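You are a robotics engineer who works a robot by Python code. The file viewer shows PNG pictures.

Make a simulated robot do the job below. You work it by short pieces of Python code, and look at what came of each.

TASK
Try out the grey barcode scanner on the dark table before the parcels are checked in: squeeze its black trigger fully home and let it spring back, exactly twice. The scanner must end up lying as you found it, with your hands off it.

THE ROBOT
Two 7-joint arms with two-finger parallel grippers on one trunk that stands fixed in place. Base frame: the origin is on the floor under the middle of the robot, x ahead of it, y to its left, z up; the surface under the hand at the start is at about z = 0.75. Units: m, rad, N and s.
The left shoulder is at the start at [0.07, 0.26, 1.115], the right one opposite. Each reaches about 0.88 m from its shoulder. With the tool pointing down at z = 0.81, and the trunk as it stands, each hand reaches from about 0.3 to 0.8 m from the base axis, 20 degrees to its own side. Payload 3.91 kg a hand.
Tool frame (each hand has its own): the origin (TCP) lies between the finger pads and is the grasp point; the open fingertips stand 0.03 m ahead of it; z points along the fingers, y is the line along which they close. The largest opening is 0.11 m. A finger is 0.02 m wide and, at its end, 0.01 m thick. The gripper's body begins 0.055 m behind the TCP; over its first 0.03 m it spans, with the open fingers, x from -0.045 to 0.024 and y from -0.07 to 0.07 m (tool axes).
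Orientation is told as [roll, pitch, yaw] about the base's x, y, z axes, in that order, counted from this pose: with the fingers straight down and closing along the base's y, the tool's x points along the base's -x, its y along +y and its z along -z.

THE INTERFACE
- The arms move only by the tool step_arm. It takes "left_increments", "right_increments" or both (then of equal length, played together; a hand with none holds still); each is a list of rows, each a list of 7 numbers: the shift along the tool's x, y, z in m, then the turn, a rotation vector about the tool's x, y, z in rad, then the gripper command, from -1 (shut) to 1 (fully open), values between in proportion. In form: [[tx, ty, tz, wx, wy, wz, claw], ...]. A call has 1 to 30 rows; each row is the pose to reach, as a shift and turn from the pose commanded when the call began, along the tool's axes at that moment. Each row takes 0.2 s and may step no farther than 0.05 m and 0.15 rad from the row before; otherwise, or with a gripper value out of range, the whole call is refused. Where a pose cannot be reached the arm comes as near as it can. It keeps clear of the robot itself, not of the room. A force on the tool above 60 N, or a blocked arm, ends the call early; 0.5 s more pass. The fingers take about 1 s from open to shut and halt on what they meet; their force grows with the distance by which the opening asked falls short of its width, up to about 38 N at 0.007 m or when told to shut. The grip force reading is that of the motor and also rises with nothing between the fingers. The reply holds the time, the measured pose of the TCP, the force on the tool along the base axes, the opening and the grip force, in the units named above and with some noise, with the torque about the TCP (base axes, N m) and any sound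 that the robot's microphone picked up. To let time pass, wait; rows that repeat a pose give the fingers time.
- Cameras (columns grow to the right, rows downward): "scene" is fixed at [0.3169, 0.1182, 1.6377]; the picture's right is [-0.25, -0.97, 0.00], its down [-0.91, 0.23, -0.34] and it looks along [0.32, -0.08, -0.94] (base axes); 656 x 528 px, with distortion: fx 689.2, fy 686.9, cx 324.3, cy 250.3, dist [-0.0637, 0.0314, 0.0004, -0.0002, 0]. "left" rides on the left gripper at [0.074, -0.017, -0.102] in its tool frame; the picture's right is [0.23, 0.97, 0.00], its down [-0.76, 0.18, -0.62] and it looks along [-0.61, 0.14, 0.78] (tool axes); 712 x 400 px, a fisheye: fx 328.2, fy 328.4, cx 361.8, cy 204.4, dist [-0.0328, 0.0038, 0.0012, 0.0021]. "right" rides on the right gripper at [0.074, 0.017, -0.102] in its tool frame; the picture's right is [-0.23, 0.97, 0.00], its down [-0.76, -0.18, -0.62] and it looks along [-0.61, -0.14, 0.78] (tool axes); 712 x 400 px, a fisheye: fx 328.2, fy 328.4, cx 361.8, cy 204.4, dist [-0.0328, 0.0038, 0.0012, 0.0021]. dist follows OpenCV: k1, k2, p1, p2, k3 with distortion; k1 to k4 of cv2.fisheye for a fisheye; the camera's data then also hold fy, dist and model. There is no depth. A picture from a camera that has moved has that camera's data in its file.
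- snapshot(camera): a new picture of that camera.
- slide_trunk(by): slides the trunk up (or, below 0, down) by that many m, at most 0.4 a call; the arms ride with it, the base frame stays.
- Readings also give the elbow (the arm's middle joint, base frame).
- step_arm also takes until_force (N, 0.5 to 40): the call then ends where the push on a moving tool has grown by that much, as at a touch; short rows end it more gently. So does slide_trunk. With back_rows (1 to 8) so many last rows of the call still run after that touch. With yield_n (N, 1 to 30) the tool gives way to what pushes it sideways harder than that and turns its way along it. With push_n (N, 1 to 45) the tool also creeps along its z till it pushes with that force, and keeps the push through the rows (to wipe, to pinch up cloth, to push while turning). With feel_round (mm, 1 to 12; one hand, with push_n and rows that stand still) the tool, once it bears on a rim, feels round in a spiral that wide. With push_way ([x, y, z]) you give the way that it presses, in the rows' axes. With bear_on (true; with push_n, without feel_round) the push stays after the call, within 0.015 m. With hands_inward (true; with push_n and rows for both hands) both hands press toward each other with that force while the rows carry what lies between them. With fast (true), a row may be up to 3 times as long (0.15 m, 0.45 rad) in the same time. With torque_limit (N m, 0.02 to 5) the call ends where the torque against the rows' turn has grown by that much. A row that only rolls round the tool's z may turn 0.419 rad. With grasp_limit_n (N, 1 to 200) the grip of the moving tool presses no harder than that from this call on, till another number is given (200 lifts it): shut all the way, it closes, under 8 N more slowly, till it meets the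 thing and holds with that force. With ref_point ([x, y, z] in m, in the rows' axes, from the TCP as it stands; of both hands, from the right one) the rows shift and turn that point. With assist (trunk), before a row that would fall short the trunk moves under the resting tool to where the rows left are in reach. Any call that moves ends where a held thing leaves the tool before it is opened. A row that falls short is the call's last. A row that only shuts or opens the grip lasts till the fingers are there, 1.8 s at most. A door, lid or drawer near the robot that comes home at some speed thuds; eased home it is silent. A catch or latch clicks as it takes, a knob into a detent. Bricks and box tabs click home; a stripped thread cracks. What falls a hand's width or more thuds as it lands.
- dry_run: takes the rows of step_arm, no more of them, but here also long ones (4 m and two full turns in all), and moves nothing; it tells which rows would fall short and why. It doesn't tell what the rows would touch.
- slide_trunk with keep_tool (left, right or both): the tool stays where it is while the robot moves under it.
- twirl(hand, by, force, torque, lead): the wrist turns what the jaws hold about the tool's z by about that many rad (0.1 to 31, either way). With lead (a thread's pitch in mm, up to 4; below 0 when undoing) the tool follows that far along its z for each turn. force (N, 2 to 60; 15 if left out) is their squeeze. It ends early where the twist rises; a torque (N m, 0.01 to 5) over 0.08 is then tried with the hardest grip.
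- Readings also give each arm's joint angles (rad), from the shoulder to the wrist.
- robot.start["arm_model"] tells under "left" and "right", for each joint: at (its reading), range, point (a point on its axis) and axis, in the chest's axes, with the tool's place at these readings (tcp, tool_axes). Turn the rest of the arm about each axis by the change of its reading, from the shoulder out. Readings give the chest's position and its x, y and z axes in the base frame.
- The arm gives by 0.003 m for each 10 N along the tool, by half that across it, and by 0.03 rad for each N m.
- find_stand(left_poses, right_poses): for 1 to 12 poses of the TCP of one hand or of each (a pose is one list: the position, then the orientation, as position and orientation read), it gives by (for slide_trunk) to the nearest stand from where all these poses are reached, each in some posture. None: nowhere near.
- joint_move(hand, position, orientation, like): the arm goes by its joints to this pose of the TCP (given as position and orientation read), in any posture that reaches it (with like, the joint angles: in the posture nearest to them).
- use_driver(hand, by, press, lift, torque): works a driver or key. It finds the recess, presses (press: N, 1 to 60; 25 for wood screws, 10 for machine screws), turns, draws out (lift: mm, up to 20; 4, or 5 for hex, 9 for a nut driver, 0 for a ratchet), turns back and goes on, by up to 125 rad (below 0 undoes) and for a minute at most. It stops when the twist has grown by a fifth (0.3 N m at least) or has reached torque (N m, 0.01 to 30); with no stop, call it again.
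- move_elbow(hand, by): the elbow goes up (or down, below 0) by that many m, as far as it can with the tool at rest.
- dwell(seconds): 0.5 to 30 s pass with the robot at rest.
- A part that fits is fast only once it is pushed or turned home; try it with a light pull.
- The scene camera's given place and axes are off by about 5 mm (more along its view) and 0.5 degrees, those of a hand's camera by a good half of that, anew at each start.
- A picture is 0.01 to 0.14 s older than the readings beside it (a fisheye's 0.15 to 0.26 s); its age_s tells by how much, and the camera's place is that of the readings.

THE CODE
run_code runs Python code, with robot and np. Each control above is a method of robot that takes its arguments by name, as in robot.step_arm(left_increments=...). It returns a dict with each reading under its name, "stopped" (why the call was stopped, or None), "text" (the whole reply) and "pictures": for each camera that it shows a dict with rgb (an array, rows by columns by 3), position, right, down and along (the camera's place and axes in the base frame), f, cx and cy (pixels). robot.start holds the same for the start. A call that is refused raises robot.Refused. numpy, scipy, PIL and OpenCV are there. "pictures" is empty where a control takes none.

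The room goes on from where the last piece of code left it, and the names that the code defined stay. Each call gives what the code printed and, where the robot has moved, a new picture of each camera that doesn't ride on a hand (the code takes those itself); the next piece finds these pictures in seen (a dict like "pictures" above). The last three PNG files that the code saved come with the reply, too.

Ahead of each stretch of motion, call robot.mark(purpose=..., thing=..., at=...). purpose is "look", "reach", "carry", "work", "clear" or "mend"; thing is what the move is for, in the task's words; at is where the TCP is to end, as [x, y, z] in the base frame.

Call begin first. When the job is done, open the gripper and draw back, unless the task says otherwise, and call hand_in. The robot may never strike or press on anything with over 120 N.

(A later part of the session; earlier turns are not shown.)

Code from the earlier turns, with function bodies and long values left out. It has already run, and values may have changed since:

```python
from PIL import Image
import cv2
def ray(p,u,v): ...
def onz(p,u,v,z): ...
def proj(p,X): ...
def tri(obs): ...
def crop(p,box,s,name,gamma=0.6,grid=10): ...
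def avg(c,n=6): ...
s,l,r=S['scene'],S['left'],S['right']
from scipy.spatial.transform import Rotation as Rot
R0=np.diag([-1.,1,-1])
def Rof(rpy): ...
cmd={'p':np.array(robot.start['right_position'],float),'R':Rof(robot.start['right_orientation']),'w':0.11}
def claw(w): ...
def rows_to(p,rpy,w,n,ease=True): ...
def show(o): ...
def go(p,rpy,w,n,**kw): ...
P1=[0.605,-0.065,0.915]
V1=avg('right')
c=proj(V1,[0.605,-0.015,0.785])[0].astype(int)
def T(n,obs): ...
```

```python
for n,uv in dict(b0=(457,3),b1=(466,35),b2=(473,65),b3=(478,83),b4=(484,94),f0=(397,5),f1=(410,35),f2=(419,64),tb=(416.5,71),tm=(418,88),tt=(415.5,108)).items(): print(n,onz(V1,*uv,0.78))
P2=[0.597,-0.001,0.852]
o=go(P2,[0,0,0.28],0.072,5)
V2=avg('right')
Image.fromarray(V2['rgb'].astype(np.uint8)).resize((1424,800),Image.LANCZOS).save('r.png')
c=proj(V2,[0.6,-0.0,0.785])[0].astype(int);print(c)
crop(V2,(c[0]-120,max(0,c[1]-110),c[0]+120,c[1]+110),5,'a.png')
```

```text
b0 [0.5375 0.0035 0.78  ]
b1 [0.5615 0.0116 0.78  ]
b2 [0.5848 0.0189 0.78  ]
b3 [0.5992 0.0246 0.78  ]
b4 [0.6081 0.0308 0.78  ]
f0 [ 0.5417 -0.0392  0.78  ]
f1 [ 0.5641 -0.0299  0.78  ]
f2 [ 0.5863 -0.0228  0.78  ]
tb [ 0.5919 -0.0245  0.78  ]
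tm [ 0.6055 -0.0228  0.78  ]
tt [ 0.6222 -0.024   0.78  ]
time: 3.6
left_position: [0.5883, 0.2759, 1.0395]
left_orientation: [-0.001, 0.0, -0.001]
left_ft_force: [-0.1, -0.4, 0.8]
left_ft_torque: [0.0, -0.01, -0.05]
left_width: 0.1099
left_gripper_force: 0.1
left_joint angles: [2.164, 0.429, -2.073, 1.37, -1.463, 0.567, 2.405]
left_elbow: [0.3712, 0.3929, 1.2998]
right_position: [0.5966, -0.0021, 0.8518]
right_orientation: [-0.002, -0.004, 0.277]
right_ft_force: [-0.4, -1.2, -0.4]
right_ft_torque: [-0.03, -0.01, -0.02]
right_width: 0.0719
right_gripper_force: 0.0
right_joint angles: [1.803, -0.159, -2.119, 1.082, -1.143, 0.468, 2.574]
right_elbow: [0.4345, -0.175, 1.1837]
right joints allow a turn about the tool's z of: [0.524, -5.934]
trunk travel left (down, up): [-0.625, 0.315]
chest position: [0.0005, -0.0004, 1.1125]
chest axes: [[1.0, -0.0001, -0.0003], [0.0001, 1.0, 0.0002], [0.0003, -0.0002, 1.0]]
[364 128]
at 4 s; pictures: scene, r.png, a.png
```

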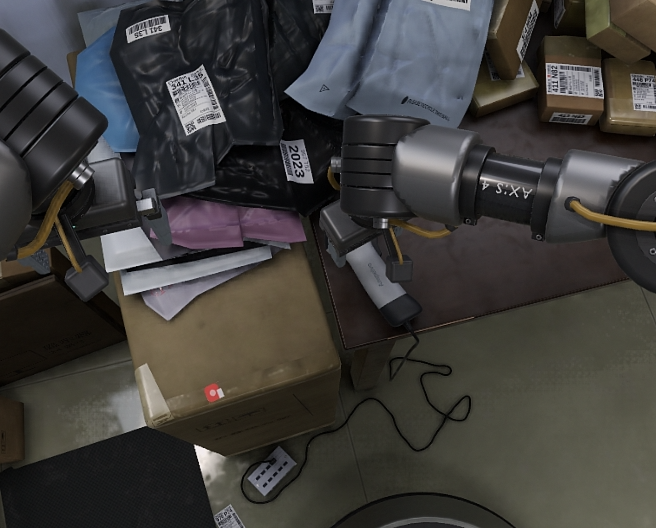

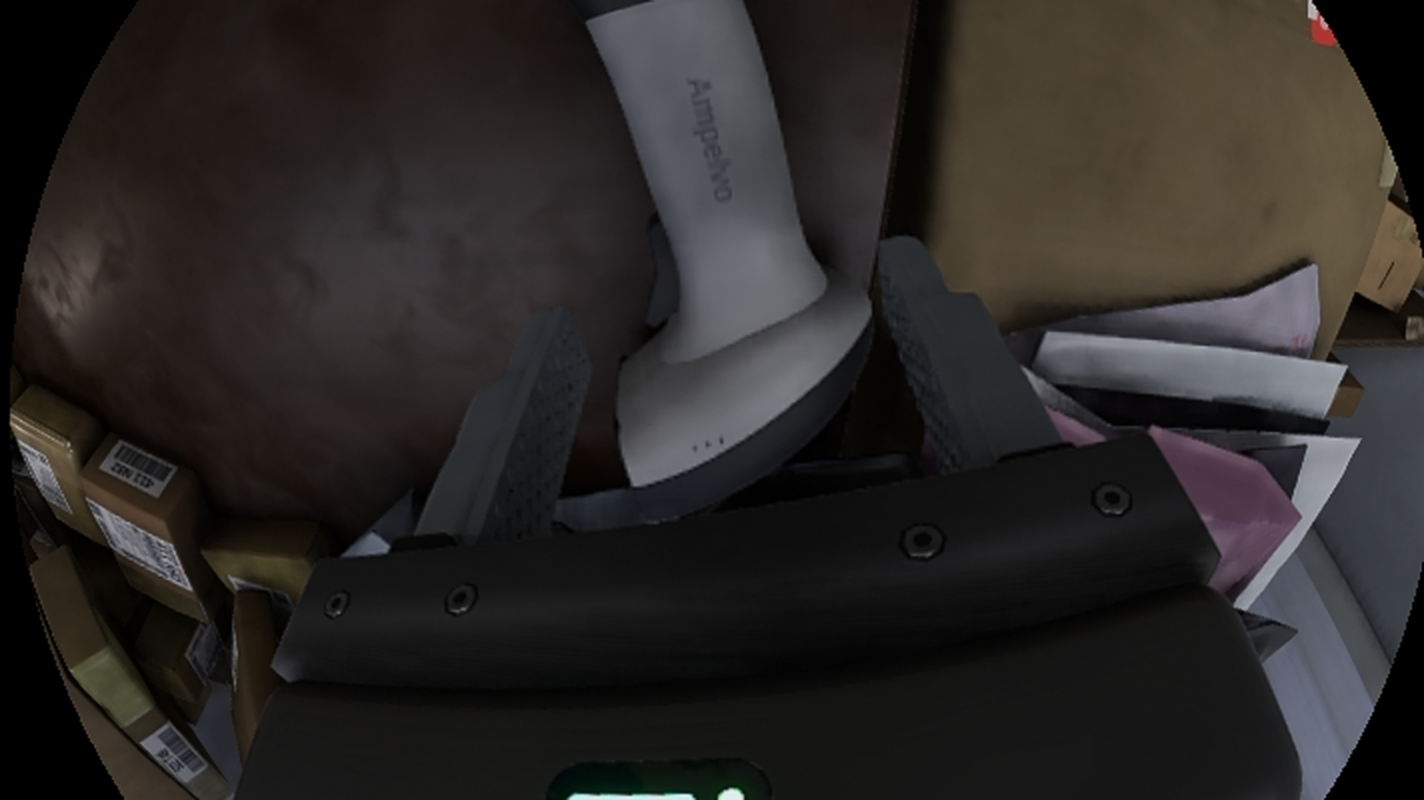

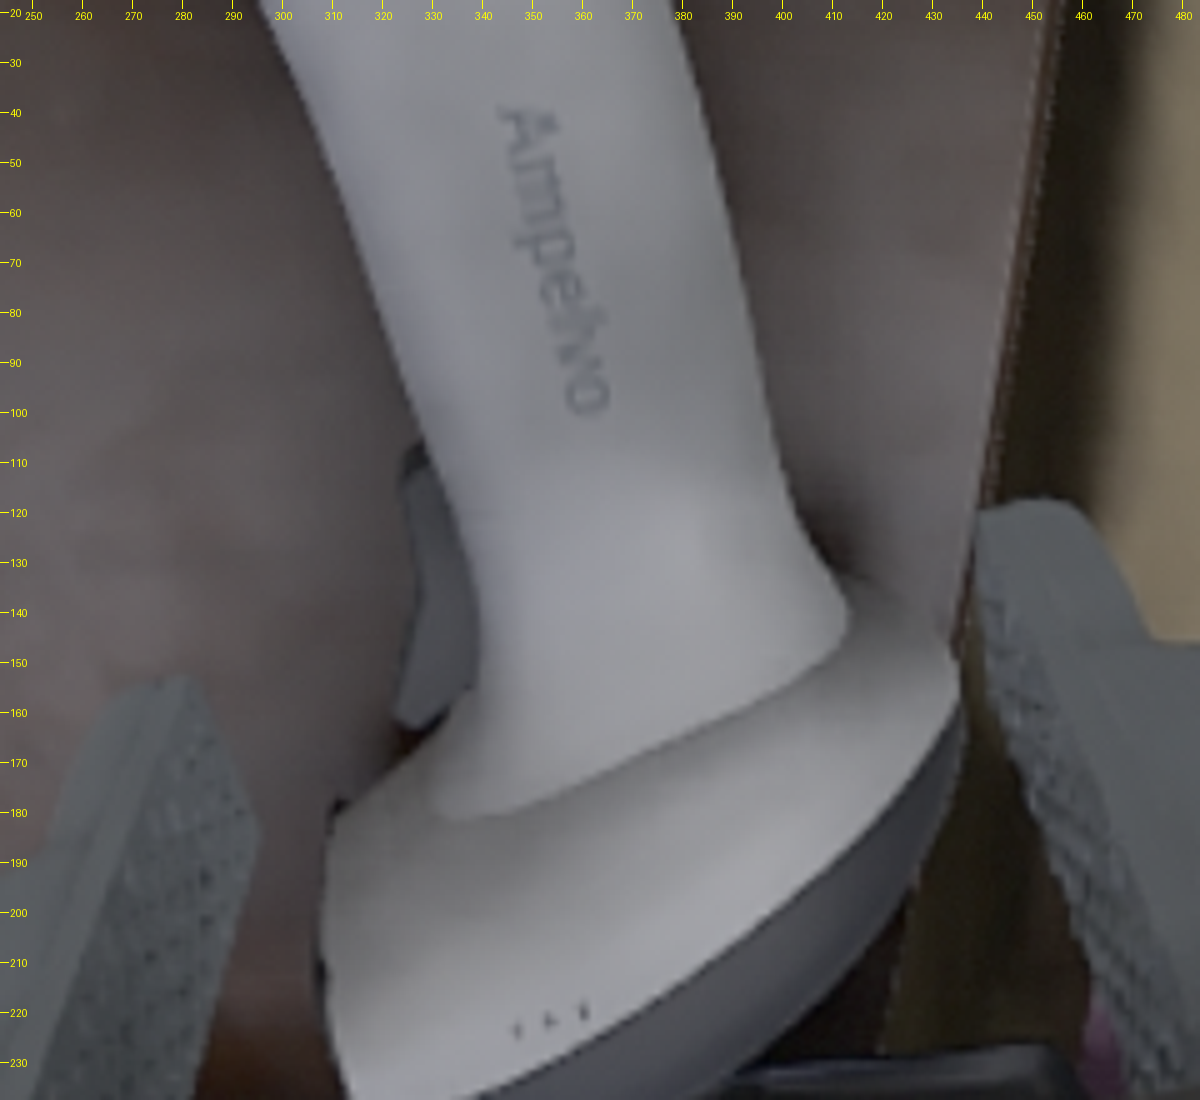

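```python
from scipy.optimize import least_squares
Rm=Rof(o['right_orientation']);pm=np.array(o['right_position'])
for sy in (-1,1):
    for sx in (1,-1): print(sy,sx,proj(V2,pm+Rm@np.array([sx*0.01,sy*0.036,0.03])))
wc2=(316,243.3)
views={'s':(s,'s'),'l':(l,'l'),'r':(r,'r'),'V1':(V1,'r'),'V2':(V2,'r')}
feat={
 'wc':{'s':(370.3,195.5),'l':(109.8,91.3),'r':(534.5,72.5),'V1':(417.5,176),'V2':wc2},
 'dot1':{'s':(354.8,212.8),'l':(124.3,77.5),'r':(553,55.3),'V1':(454,153),'V2':(360.3,220)},
 'dot3':{'s':(360,209.6),'l':(119.2,79.7),'V1':(444,156.3),'V2':(347,223.7)},
 'o':{'s':(369.3,264.3),'l':(132,23),'V1':(451,59),'V2':(361,97)},
 'A':{'s':(380.3,284.3),'V1':(442,19),'V2':(349.5,42)},
 'tt':{'r':(523.5,33),'V1':(418.7,110.5),'V2':(323,160)},
 'tb':{'r':(520.2,7.5),'V1':(419.8,72.5),'V2':(324,113.5)},
 'tm':{'r':(523.3,20),'V1':(422.8,90),'V2':(327.5,135)},
 'wl':{'r':(508.5,53.5),'V1':(399,131),'V2':(310.5,178)},
}
def adj(p,d):
    B=np.stack([p['right'],p['down'],p['along']],1)
    q=dict(p);q['position']=np.array(p['position'])+B@d[:3];B2=B@Rot.from_rotvec(d[3:]).as_matrix()
    q['right'],q['down'],q['along']=B2.T;return q
names=list(feat)
X0=np.array([tri([(views[k][0],*uv) for k,uv in feat[n].items()])[0] for n in names])
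def unpack(x):
    D={'s':x[:6],'l':x[6:12],'r':x[12:18]}
    W={k:adj(adj(p,D[c]),x[18+6*i:24+6*i]) for i,(k,(p,c)) in enumerate(views.items())}
    return W,x[48:].reshape(-1,3)
def res(x):
    W,X=unpack(x);R=[]
    for i,n in enumerate(names):
        for k,uv in feat[n].items(): R+=list((proj(W[k],X[i])[0]-uv)/0.6)
    R+=list(x[:6]/np.array([.004,.004,.008,.007,.007,.007]))
    R+=list(x[6:18]/np.tile([.002,.002,.003,.004,.004,.004],2))
    R+=list(x[18:48]/np.tile([.0004]*3+[.001]*3,5))
    return np.array(R)
sol=least_squares(res,np.r_[np.zeros(48),X0.ravel()],x_scale=0.001)
W,X=unpack(sol.x);print(sol.cost,sol.x[:18].reshape(3,6))
for n,x_ in zip(names,X): print(n,x_)
for z in (0.745,0.75,0.755,0.76):
    print(z,onz(W['V1'],494,90,z),onz(W['r'],560,10,z),onz(W['l'],182,55,z),onz(W['s'],330,281,z),onz(W['V2'],443,100,z))
def ortho(p,z,name,tcp=None,yaw=0,w=0.05,c=(0.595,0.0),half=0.06,N=1000):
    g=np.linspace(half,-half,N);xx,yy=np.meshgrid(c[0]+g,c[1]+g,indexing='ij')
    uv=proj(p,np.stack([xx.ravel(),yy.ravel(),np.full(N*N,z)],1)).reshape(N,N,2).astype(np.float32)
    a=(255*(p['rgb']/255.)**0.55).astype(np.uint8)
    im=cv2.remap(a,uv[...,0],uv[...,1],cv2.INTER_CUBIC)
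    px=lambda x,y:(int((c[1]+half-y)/(2*half)*(N-1)),int((c[0]+half-x)/(2*half)*(N-1)))
    for v in np.arange(-0.05,0.051,0.01):
        x=round(c[0]+v,2);y=round(c[1]+v,2)
        cv2.putText(im,'%.2f'%x,(0,px(x,0)[1]+4),0,0.45,(255,255,0));cv2.putText(im,'%.2f'%y,(px(0,y)[0]-18,14),0,0.45,(255,255,0))
        for v2 in np.arange(-0.05,0.051,0.01): cv2.circle(im,px(x,round(c[1]+v2,2)),1,(255,255,0),-1)
    if tcp is not None:
        ex=np.array([np.cos(yaw),np.sin(yaw)]);ey=np.array([-np.sin(yaw),np.cos(yaw)])
        for ww,col in ((w,(0,255,0)),(0.072,(0,160,255))):
          for sg in (-1,1):
            P=[np.array(tcp[:2])+ex*a_+ey*sg*(ww/2+b_) for a_,b_ in ((-.01,0),(.01,0),(.01,.01),(-.01,.01))]
            cv2.polylines(im,[np.array([px(*q) for q in P])],True,col,1)
    Image.fromarray(im).save(name)
ortho(W['V2'],0.782,'a.png',(0.597,-0.001),0.28,0.047)
```

```text
-1 1 [[282.2378 154.653 ]]
-1 -1 [[296.1386 188.0275]]
1 1 [[434.7954 122.646 ]]
1 -1 [[439.5267 160.0505]]
9.17954781690099 [[-0.0006 -0.0006  0.0023  0.0017 -0.0017 -0.0017]
 [ 0.0009 -0.0006  0.002   0.0002  0.0022  0.0013]
 [-0.0026  0.0011 -0.0014  0.0025 -0.0021 -0.0057]]
wc [ 0.6615 -0.0291  0.8171]
dot1 [ 0.6428 -0.003   0.8153]
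dot3 [ 0.645  -0.0106  0.8166]
o [ 0.5781 -0.006   0.7929]
A [ 0.5494 -0.0131  0.7892]
tt [ 0.6213 -0.0266  0.7873]
tb [ 0.5917 -0.0264  0.7846]
tm [ 0.6055 -0.024   0.7848]
wl [ 0.651  -0.0386  0.7631]
0.745 [0.6148 0.0501 0.745 ] [0.5991 0.0534 0.745 ] [0.6318 0.0459 0.745 ] [0.5825 0.0448 0.745 ] [0.5929 0.0508 0.745 ]
0.75 [0.6132 0.048  0.75  ] [0.5985 0.0503 0.75  ] [0.6303 0.0486 0.75  ] [0.5811 0.0452 0.75  ] [0.5911 0.0494 0.75  ]
0.755 [0.6116 0.0459 0.755 ] [0.5979 0.0472 0.755 ] [0.6288 0.0513 0.755 ] [0.5796 0.0456 0.755 ] [0.5894 0.048  0.755 ]
0.76 [0.61   0.0437 0.76  ] [0.5972 0.0441 0.76  ] [0.6274 0.054  0.76  ] [0.5781 0.046  0.76  ] [0.5877 0.0466 0.76  ]
at 4 s; pictures: a.png
```

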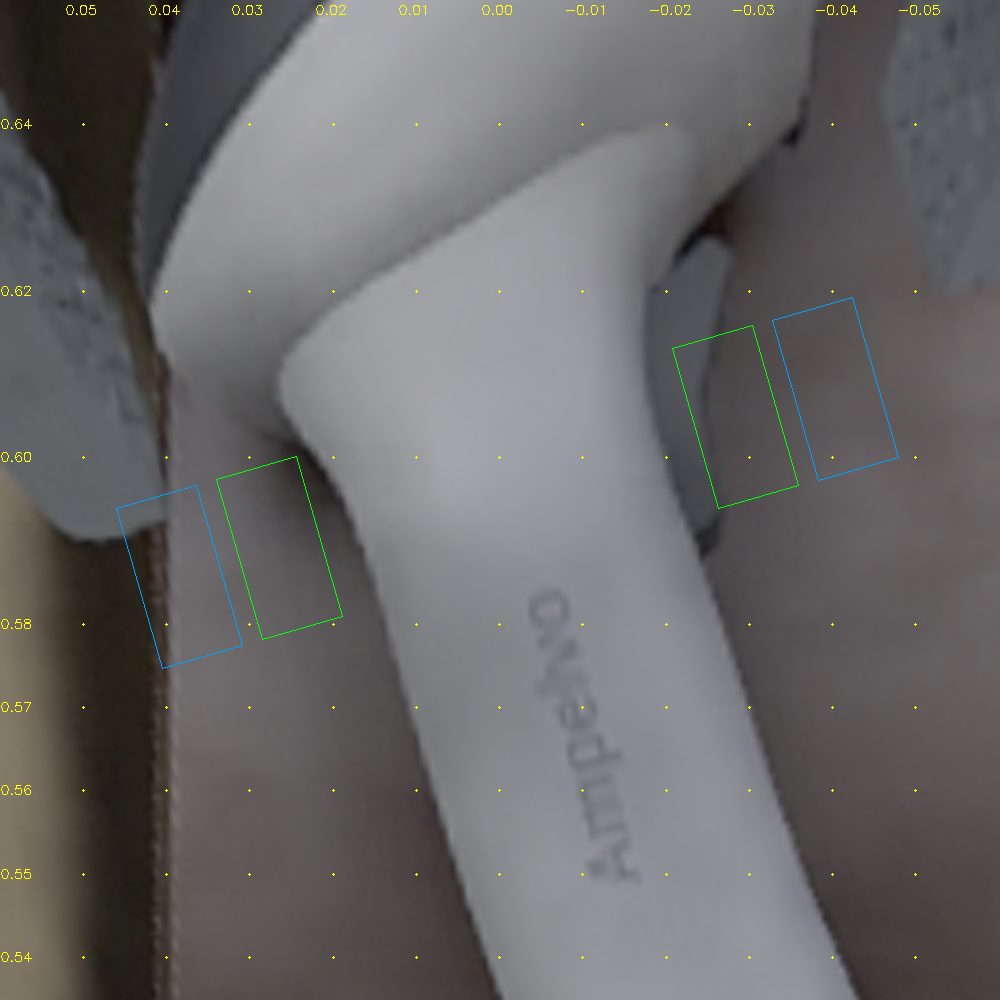

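```python
G=[0.5958,-0.0018,0.790]
robot.mark(purpose='reach',thing='barcode scanner trigger',at=G)
o=go(G,[0,0,0.28],0.064,5,until_force=8)
V3=avg('right')
Image.fromarray(V3['rgb'].astype(np.uint8)).resize((1424,800),Image.LANCZOS).save('r.png')
crop(V3,(250,80,490,280),5,'a.png',gamma=0.5)
V3a=adj(V3,sol.x[12:18])
ortho(V3a,0.782,'b.png',o['right_position'],o['right_orientation'][2],0.047)
```

```text
time: 7.1
left_position: [0.5882, 0.2762, 1.0393]
left_orientation: [-0.001, 0.0, -0.001]
left_ft_force: [-0.5, 0.2, 0.4]
left_ft_torque: [-0.01, -0.04, 0.03]
left_width: 0.1099
left_gripper_force: 0.1
left_joint angles: [2.155, 0.433, -2.07, 1.379, -1.456, 0.559, 2.414]
left_elbow: [0.3726, 0.3919, 1.2981]
right_position: [0.5951, -0.0033, 0.79]
right_orientation: [-0.001, 0.0, 0.278]
right_ft_force: [-0.2, 0.5, -0.1]
right_ft_torque: [-0.02, 0.0, 0.02]
right_width: 0.0638
right_gripper_force: 0.1
right_joint angles: [1.656, -0.168, -2.108, 1.009, -1.134, 0.356, 2.522]
right_elbow: [0.4388, -0.1716, 1.1353]
right joints allow a turn about the tool's z of: [0.698, -5.76]
trunk travel left (down, up): [-0.625, 0.315]
chest position: [0.0007, 0.0004, 1.1185]
chest axes: [[1.0, 0.0, -0.0002], [0.0, 1.0, -0.0001], [0.0002, 0.0001, 1.0]]
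at 7 s; pictures: scene, r.png, a.png, b.png
```

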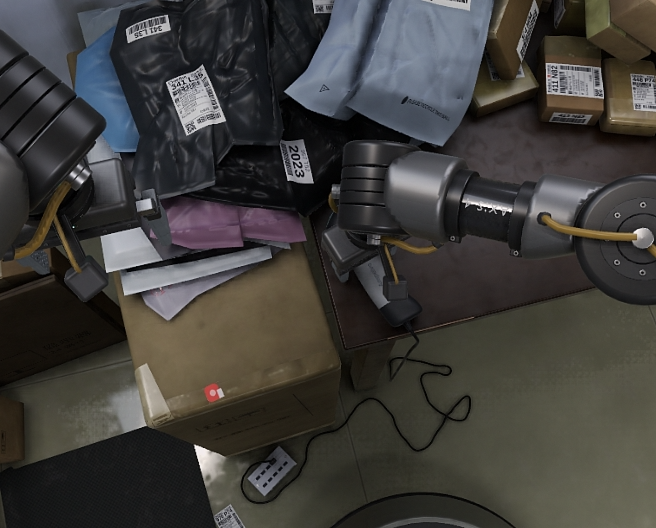

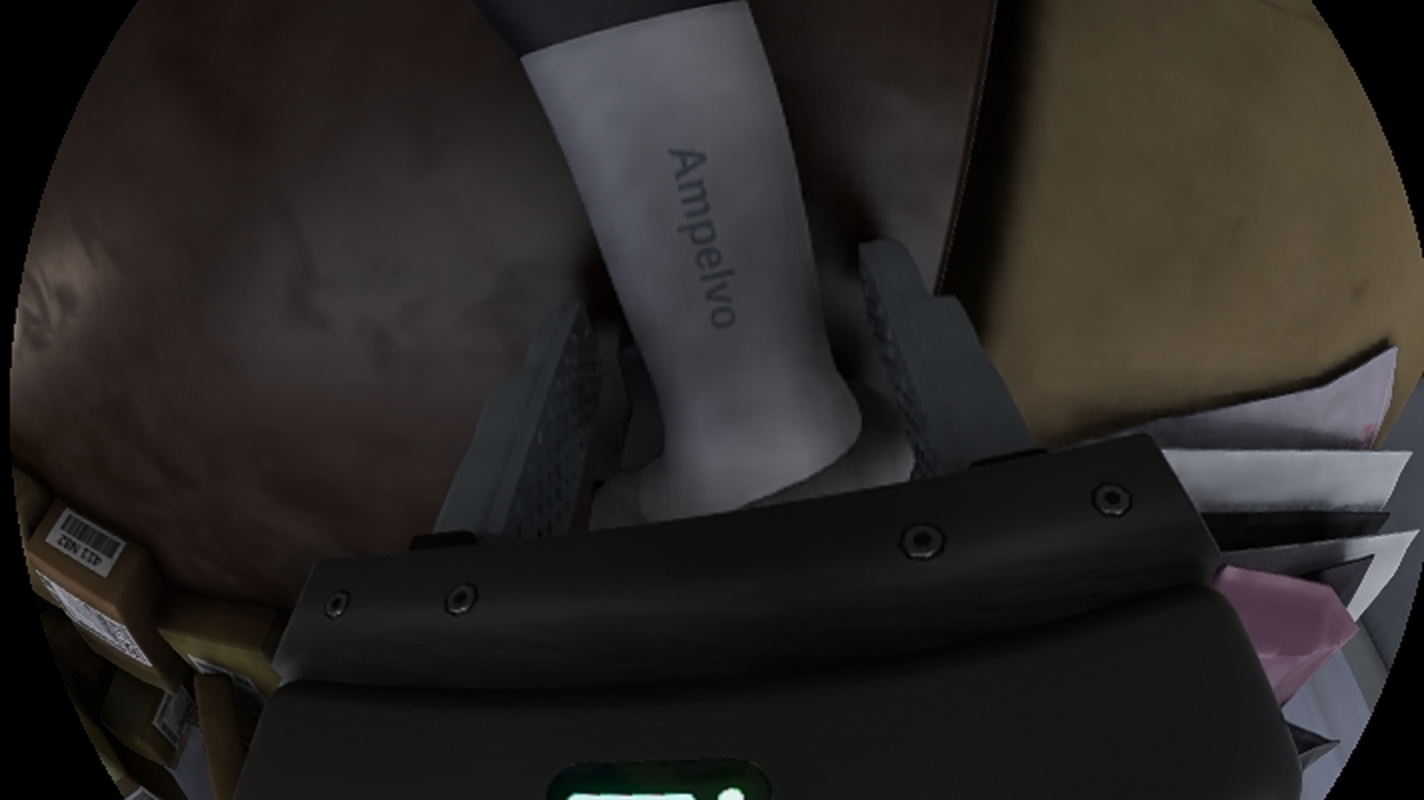

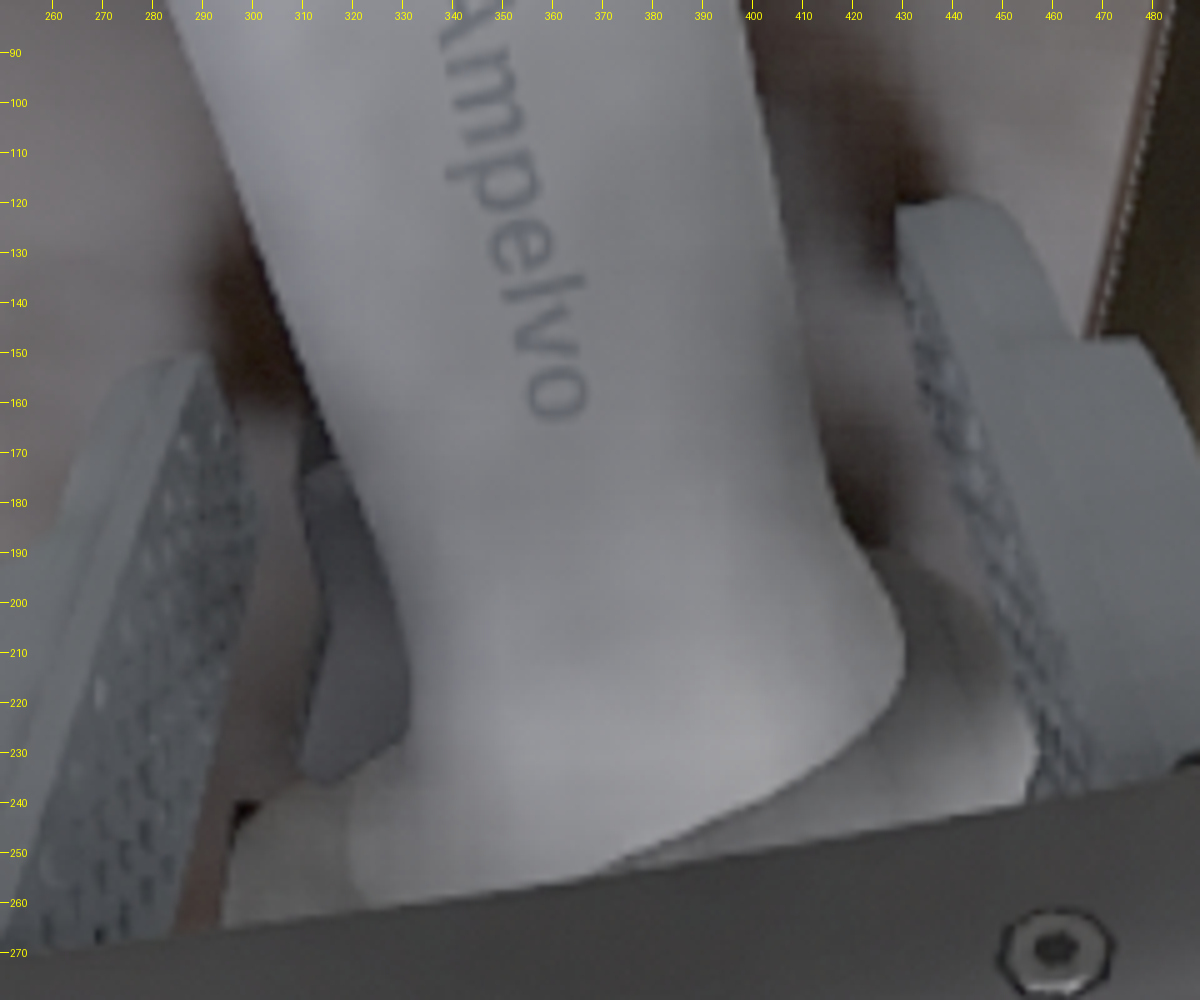

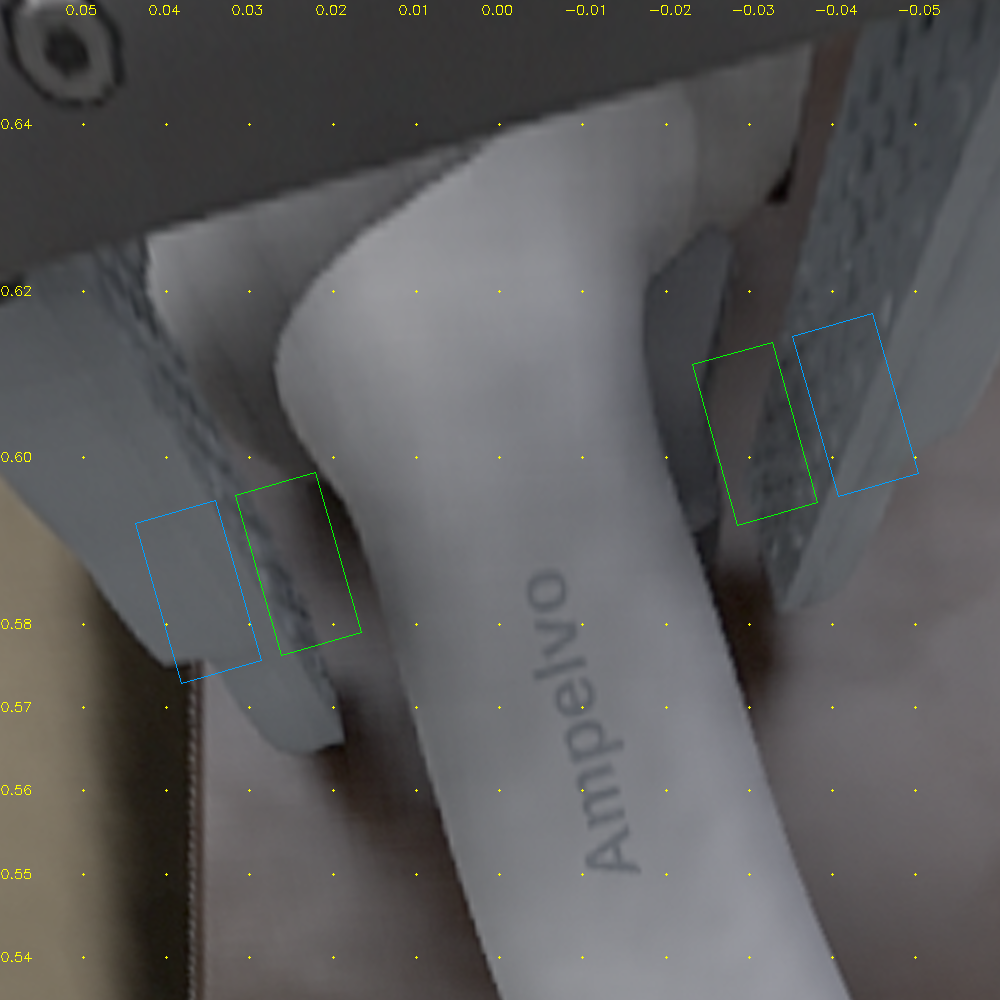

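```python
robot.mark(purpose='work',thing='barcode scanner trigger',at=G)
o=robot.step_arm(right_increments=[[0,0,0,0,0,0,-1]]*2)
print(o['text'])
V4=avg('right',3)
Image.fromarray(V4['rgb'].astype(np.uint8)).resize((1424,800),Image.LANCZOS).save('r.png')
crop(V4,(250,80,490,280),5,'a.png',gamma=0.5)
ortho(adj(V4,sol.x[12:18]),0.782,'b.png',o['right_position'],o['right_orientation'][2],o['right_width'])
```

```text
time: 8.3
left_position: [0.5881, 0.2762, 1.0393]
left_orientation: [-0.001, 0.0, -0.001]
left_ft_force: [0.7, 0.0, -0.5]
left_mean force: [-0.23, 0.23, 0.06]
left_ft_torque: [-0.04, 0.0, 0.0]
left_width: 0.1099
left_gripper_force: 0.0
left_joint angles: [2.155, 0.433, -2.07, 1.379, -1.456, 0.559, 2.414]
left_elbow: [0.3726, 0.3919, 1.2981]
right_position: [0.5942, -0.0023, 0.7913]
right_orientation: [0.001, 0.002, 0.278]
right_ft_force: [-0.4, -0.7, 0.2]
right_mean force: [-0.28, -0.39, 0.36]
right_ft_torque: [0.0, -0.01, -0.02]
right_width: 0.0441
right_gripper_force: 37.7
right_joint angles: [1.656, -0.168, -2.107, 1.007, -1.136, 0.358, 2.522]
right_elbow: [0.4403, -0.1708, 1.1351]
right joints allow a turn about the tool's z of: [0.698, -5.76]
trunk travel left (down, up): [-0.625, 0.315]
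chest position: [0.0006, 0.0003, 1.1185]
chest axes: [[1.0, -0.0001, -0.0001], [0.0001, 1.0, -0.0001], [0.0001, 0.0001, 1.0]]
heard: click
at 8 s; pictures: scene, r.png, a.png, b.png
```

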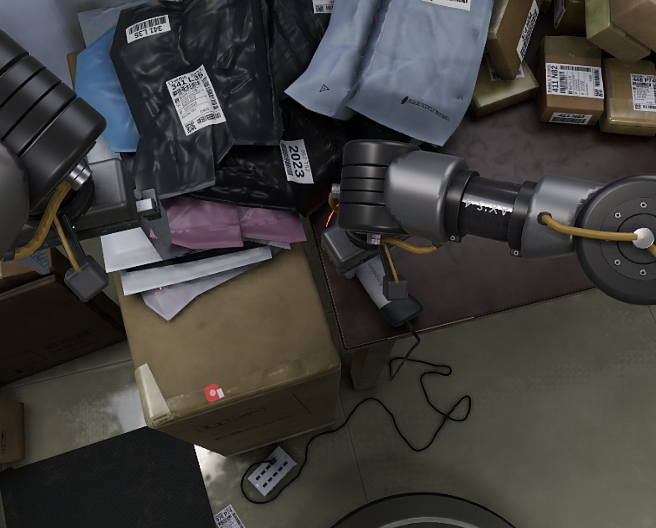

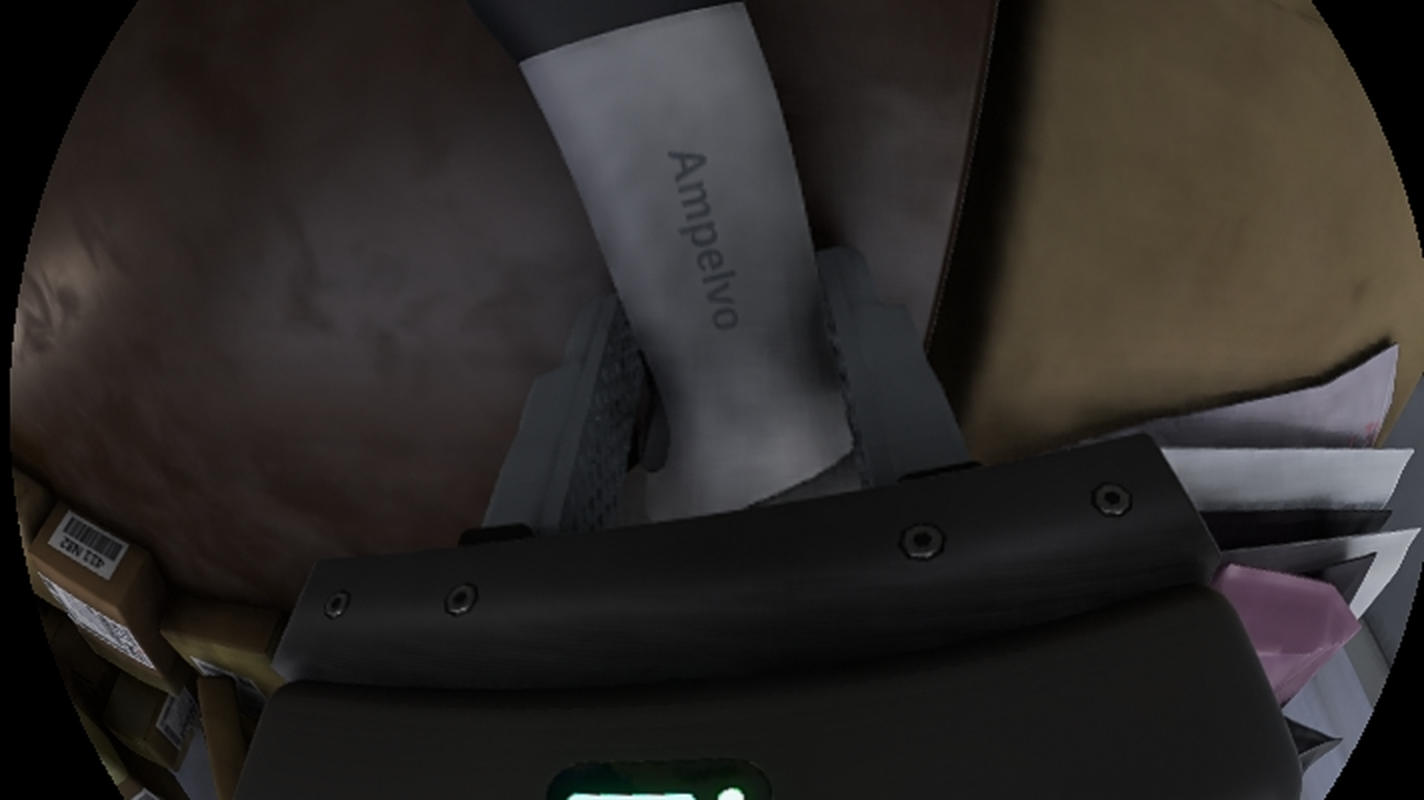

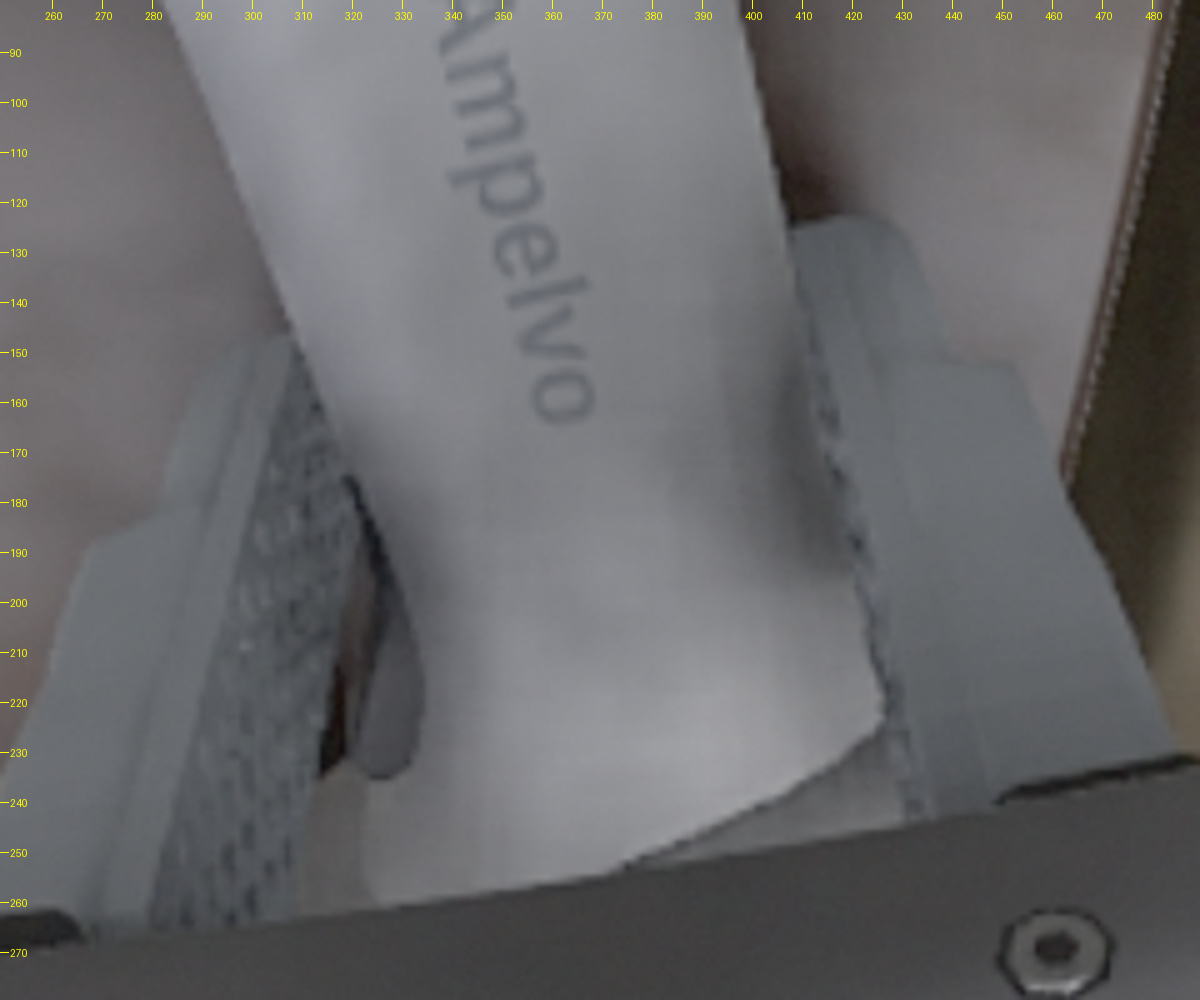

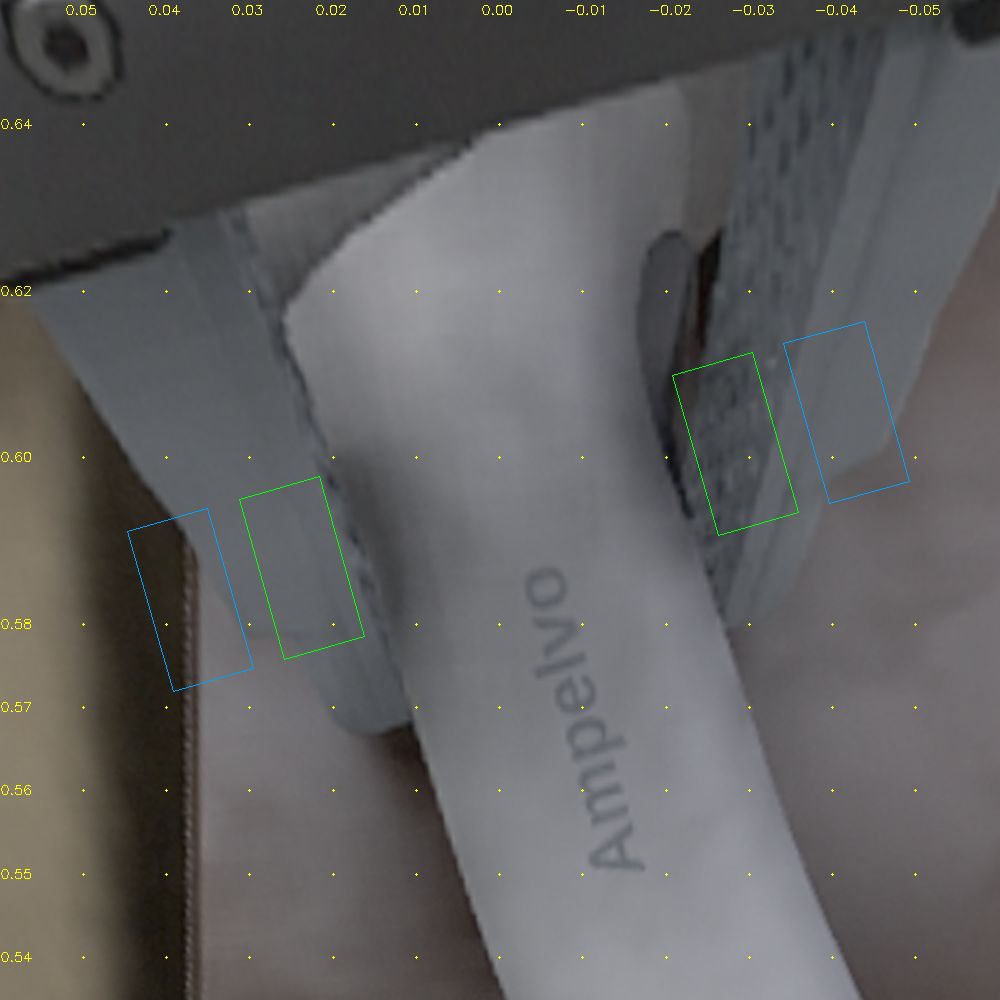

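```python
Sp=robot.snapshot(camera='scene')['pictures']['scene']
o=robot.step_arm(right_increments=[[0,0,0,0,0,0,claw(0.062)]]*2)
print(o['text'])
V5=avg('right',3)
crop(V5,(250,80,490,280),5,'a.png',gamma=0.5)
Sr=robot.snapshot(camera='scene')['pictures']['scene']
Image.fromarray(np.hstack([Sp['rgb'][170:340,300:440],Sr['rgb'][170:340,300:440]])).resize((1120,680),Image.BICUBIC).save('b.png')
```

```text
time: 9.1
left_position: [0.5881, 0.2763, 1.0393]
left_orientation: [-0.001, 0.0, -0.001]
left_ft_force: [-0.6, 0.2, 0.2]
left_mean force: [0.29, -0.19, 0.23]
left_ft_torque: [-0.01, 0.01, -0.02]
left_width: 0.1099
left_gripper_force: 0.1
left_joint angles: [2.155, 0.433, -2.07, 1.379, -1.456, 0.559, 2.414]
left_elbow: [0.3726, 0.3919, 1.2981]
right_position: [0.5943, -0.0021, 0.7911]
right_orientation: [0.001, 0.002, 0.278]
right_ft_force: [0.4, -0.1, -0.5]
right_mean force: [-0.22, -0.37, 0.25]
right_ft_torque: [0.01, -0.02, -0.01]
right_width: 0.062
right_gripper_force: 0.0
right_joint angles: [1.656, -0.168, -2.108, 1.005, -1.136, 0.358, 2.52]
right_elbow: [0.4403, -0.1708, 1.1351]
right joints allow a turn about the tool's z of: [0.698, -5.76]
trunk travel left (down, up): [-0.625, 0.315]
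chest position: [0.0007, 0.0003, 1.1185]
chest axes: [[1.0, 0.0001, -0.0002], [-0.0001, 1.0, -0.0001], [0.0002, 0.0001, 1.0]]
at 9 s; pictures: scene, a.png, b.png
```

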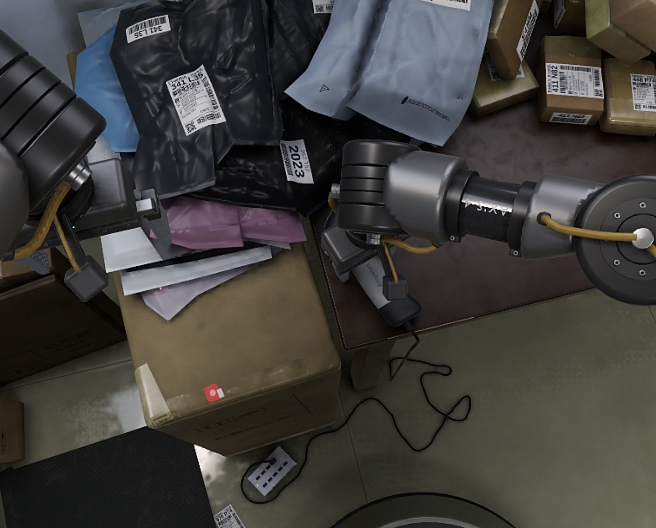

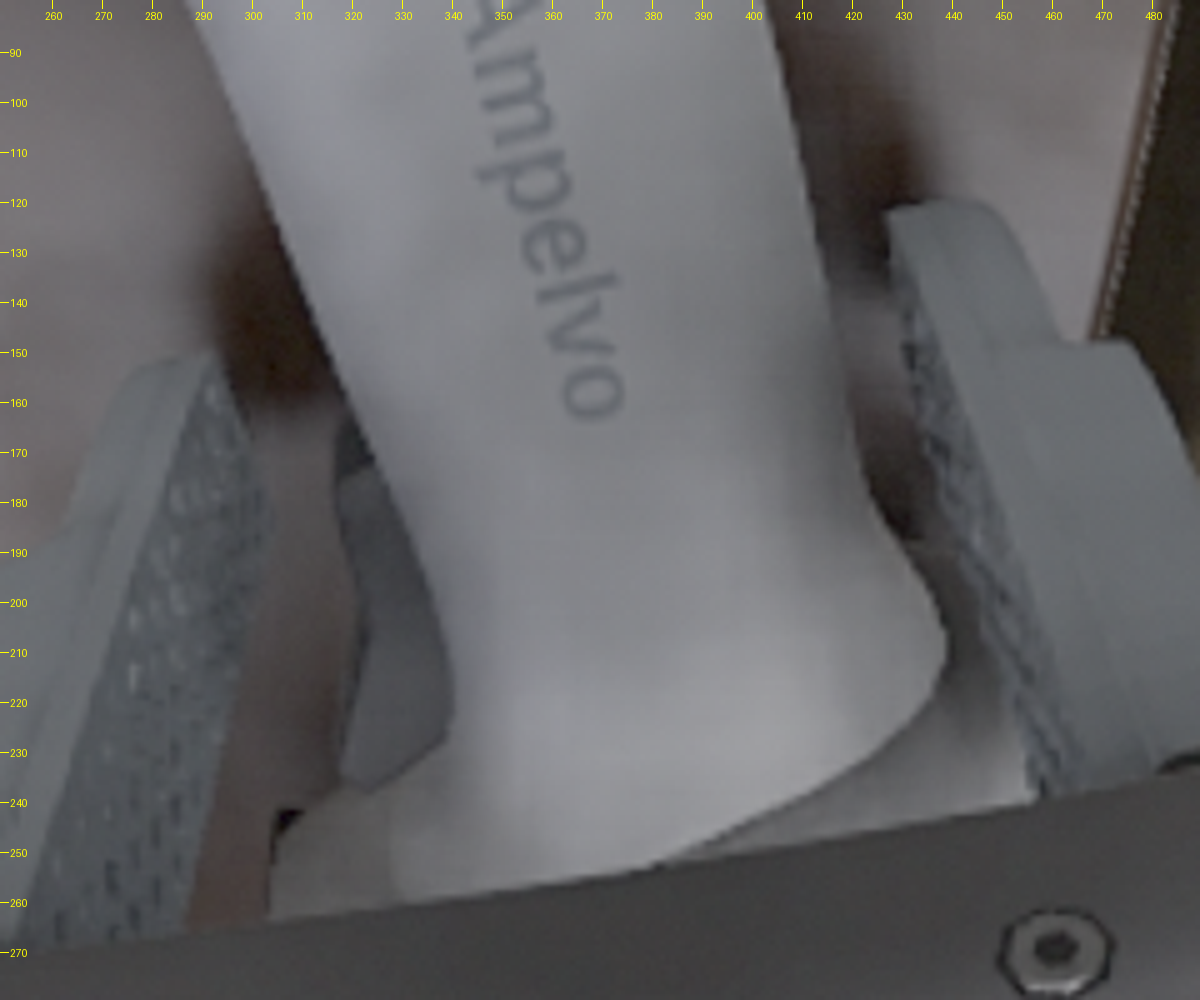

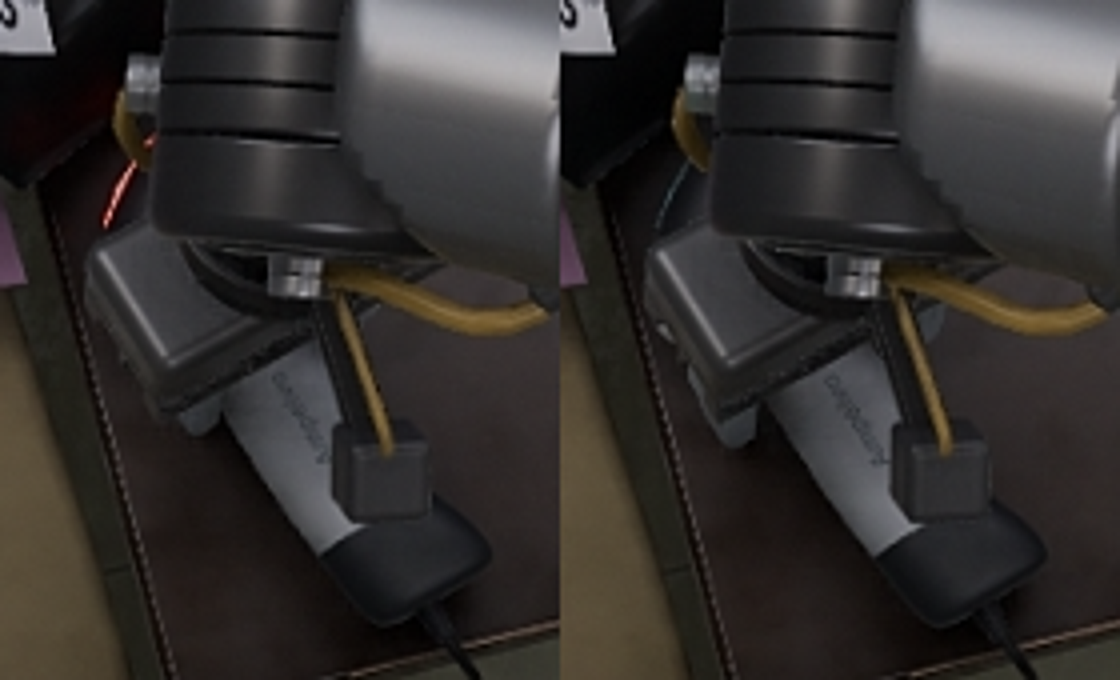

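```python
robot.mark(purpose='work',thing='barcode scanner trigger',at=G)
o=robot.step_arm(right_increments=[[0,0,0,0,0,0,-1]]*2)
print(o['text'])
V6=avg('right',3)
crop(V6,(250,80,490,280),5,'a.png',gamma=0.5)
Sp2=robot.snapshot(camera='scene')['pictures']['scene']
Image.fromarray(np.hstack([Sp['rgb'][170:340,300:440],Sp2['rgb'][170:340,300:440]])).resize((1120,680),Image.BICUBIC).save('b.png')
```

```text
time: 10.1
left_position: [0.5881, 0.2762, 1.0393]
left_orientation: [-0.001, 0.0, -0.001]
left_ft_force: [-0.5, 0.4, 0.0]
left_mean force: [0.08, -0.2, -0.16]
left_ft_torque: [-0.03, 0.01, 0.02]
left_width: 0.1099
left_gripper_force: 0.1
left_joint angles: [2.155, 0.433, -2.07, 1.379, -1.456, 0.559, 2.414]
left_elbow: [0.3726, 0.3919, 1.2981]
right_position: [0.5939, -0.0019, 0.791]
right_orientation: [-0.002, 0.002, 0.276]
right_ft_force: [0.2, -0.6, 0.4]
right_mean force: [-0.35, -0.31, 0.77]
right_ft_torque: [-0.02, -0.04, -0.03]
right_width: 0.0426
right_gripper_force: 37.9
right_joint angles: [1.656, -0.169, -2.108, 1.004, -1.14, 0.358, 2.522]
right_elbow: [0.436, -0.1717, 1.1354]
right joints allow a turn about the tool's z of: [0.698, -5.76]
trunk travel left (down, up): [-0.625, 0.315]
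chest position: [0.0007, 0.0003, 1.1185]
chest axes: [[1.0, -0.0001, -0.0001], [0.0001, 1.0, -0.0001], [0.0001, 0.0001, 1.0]]
heard: click
at 11 s; pictures: scene, a.png, b.png
```

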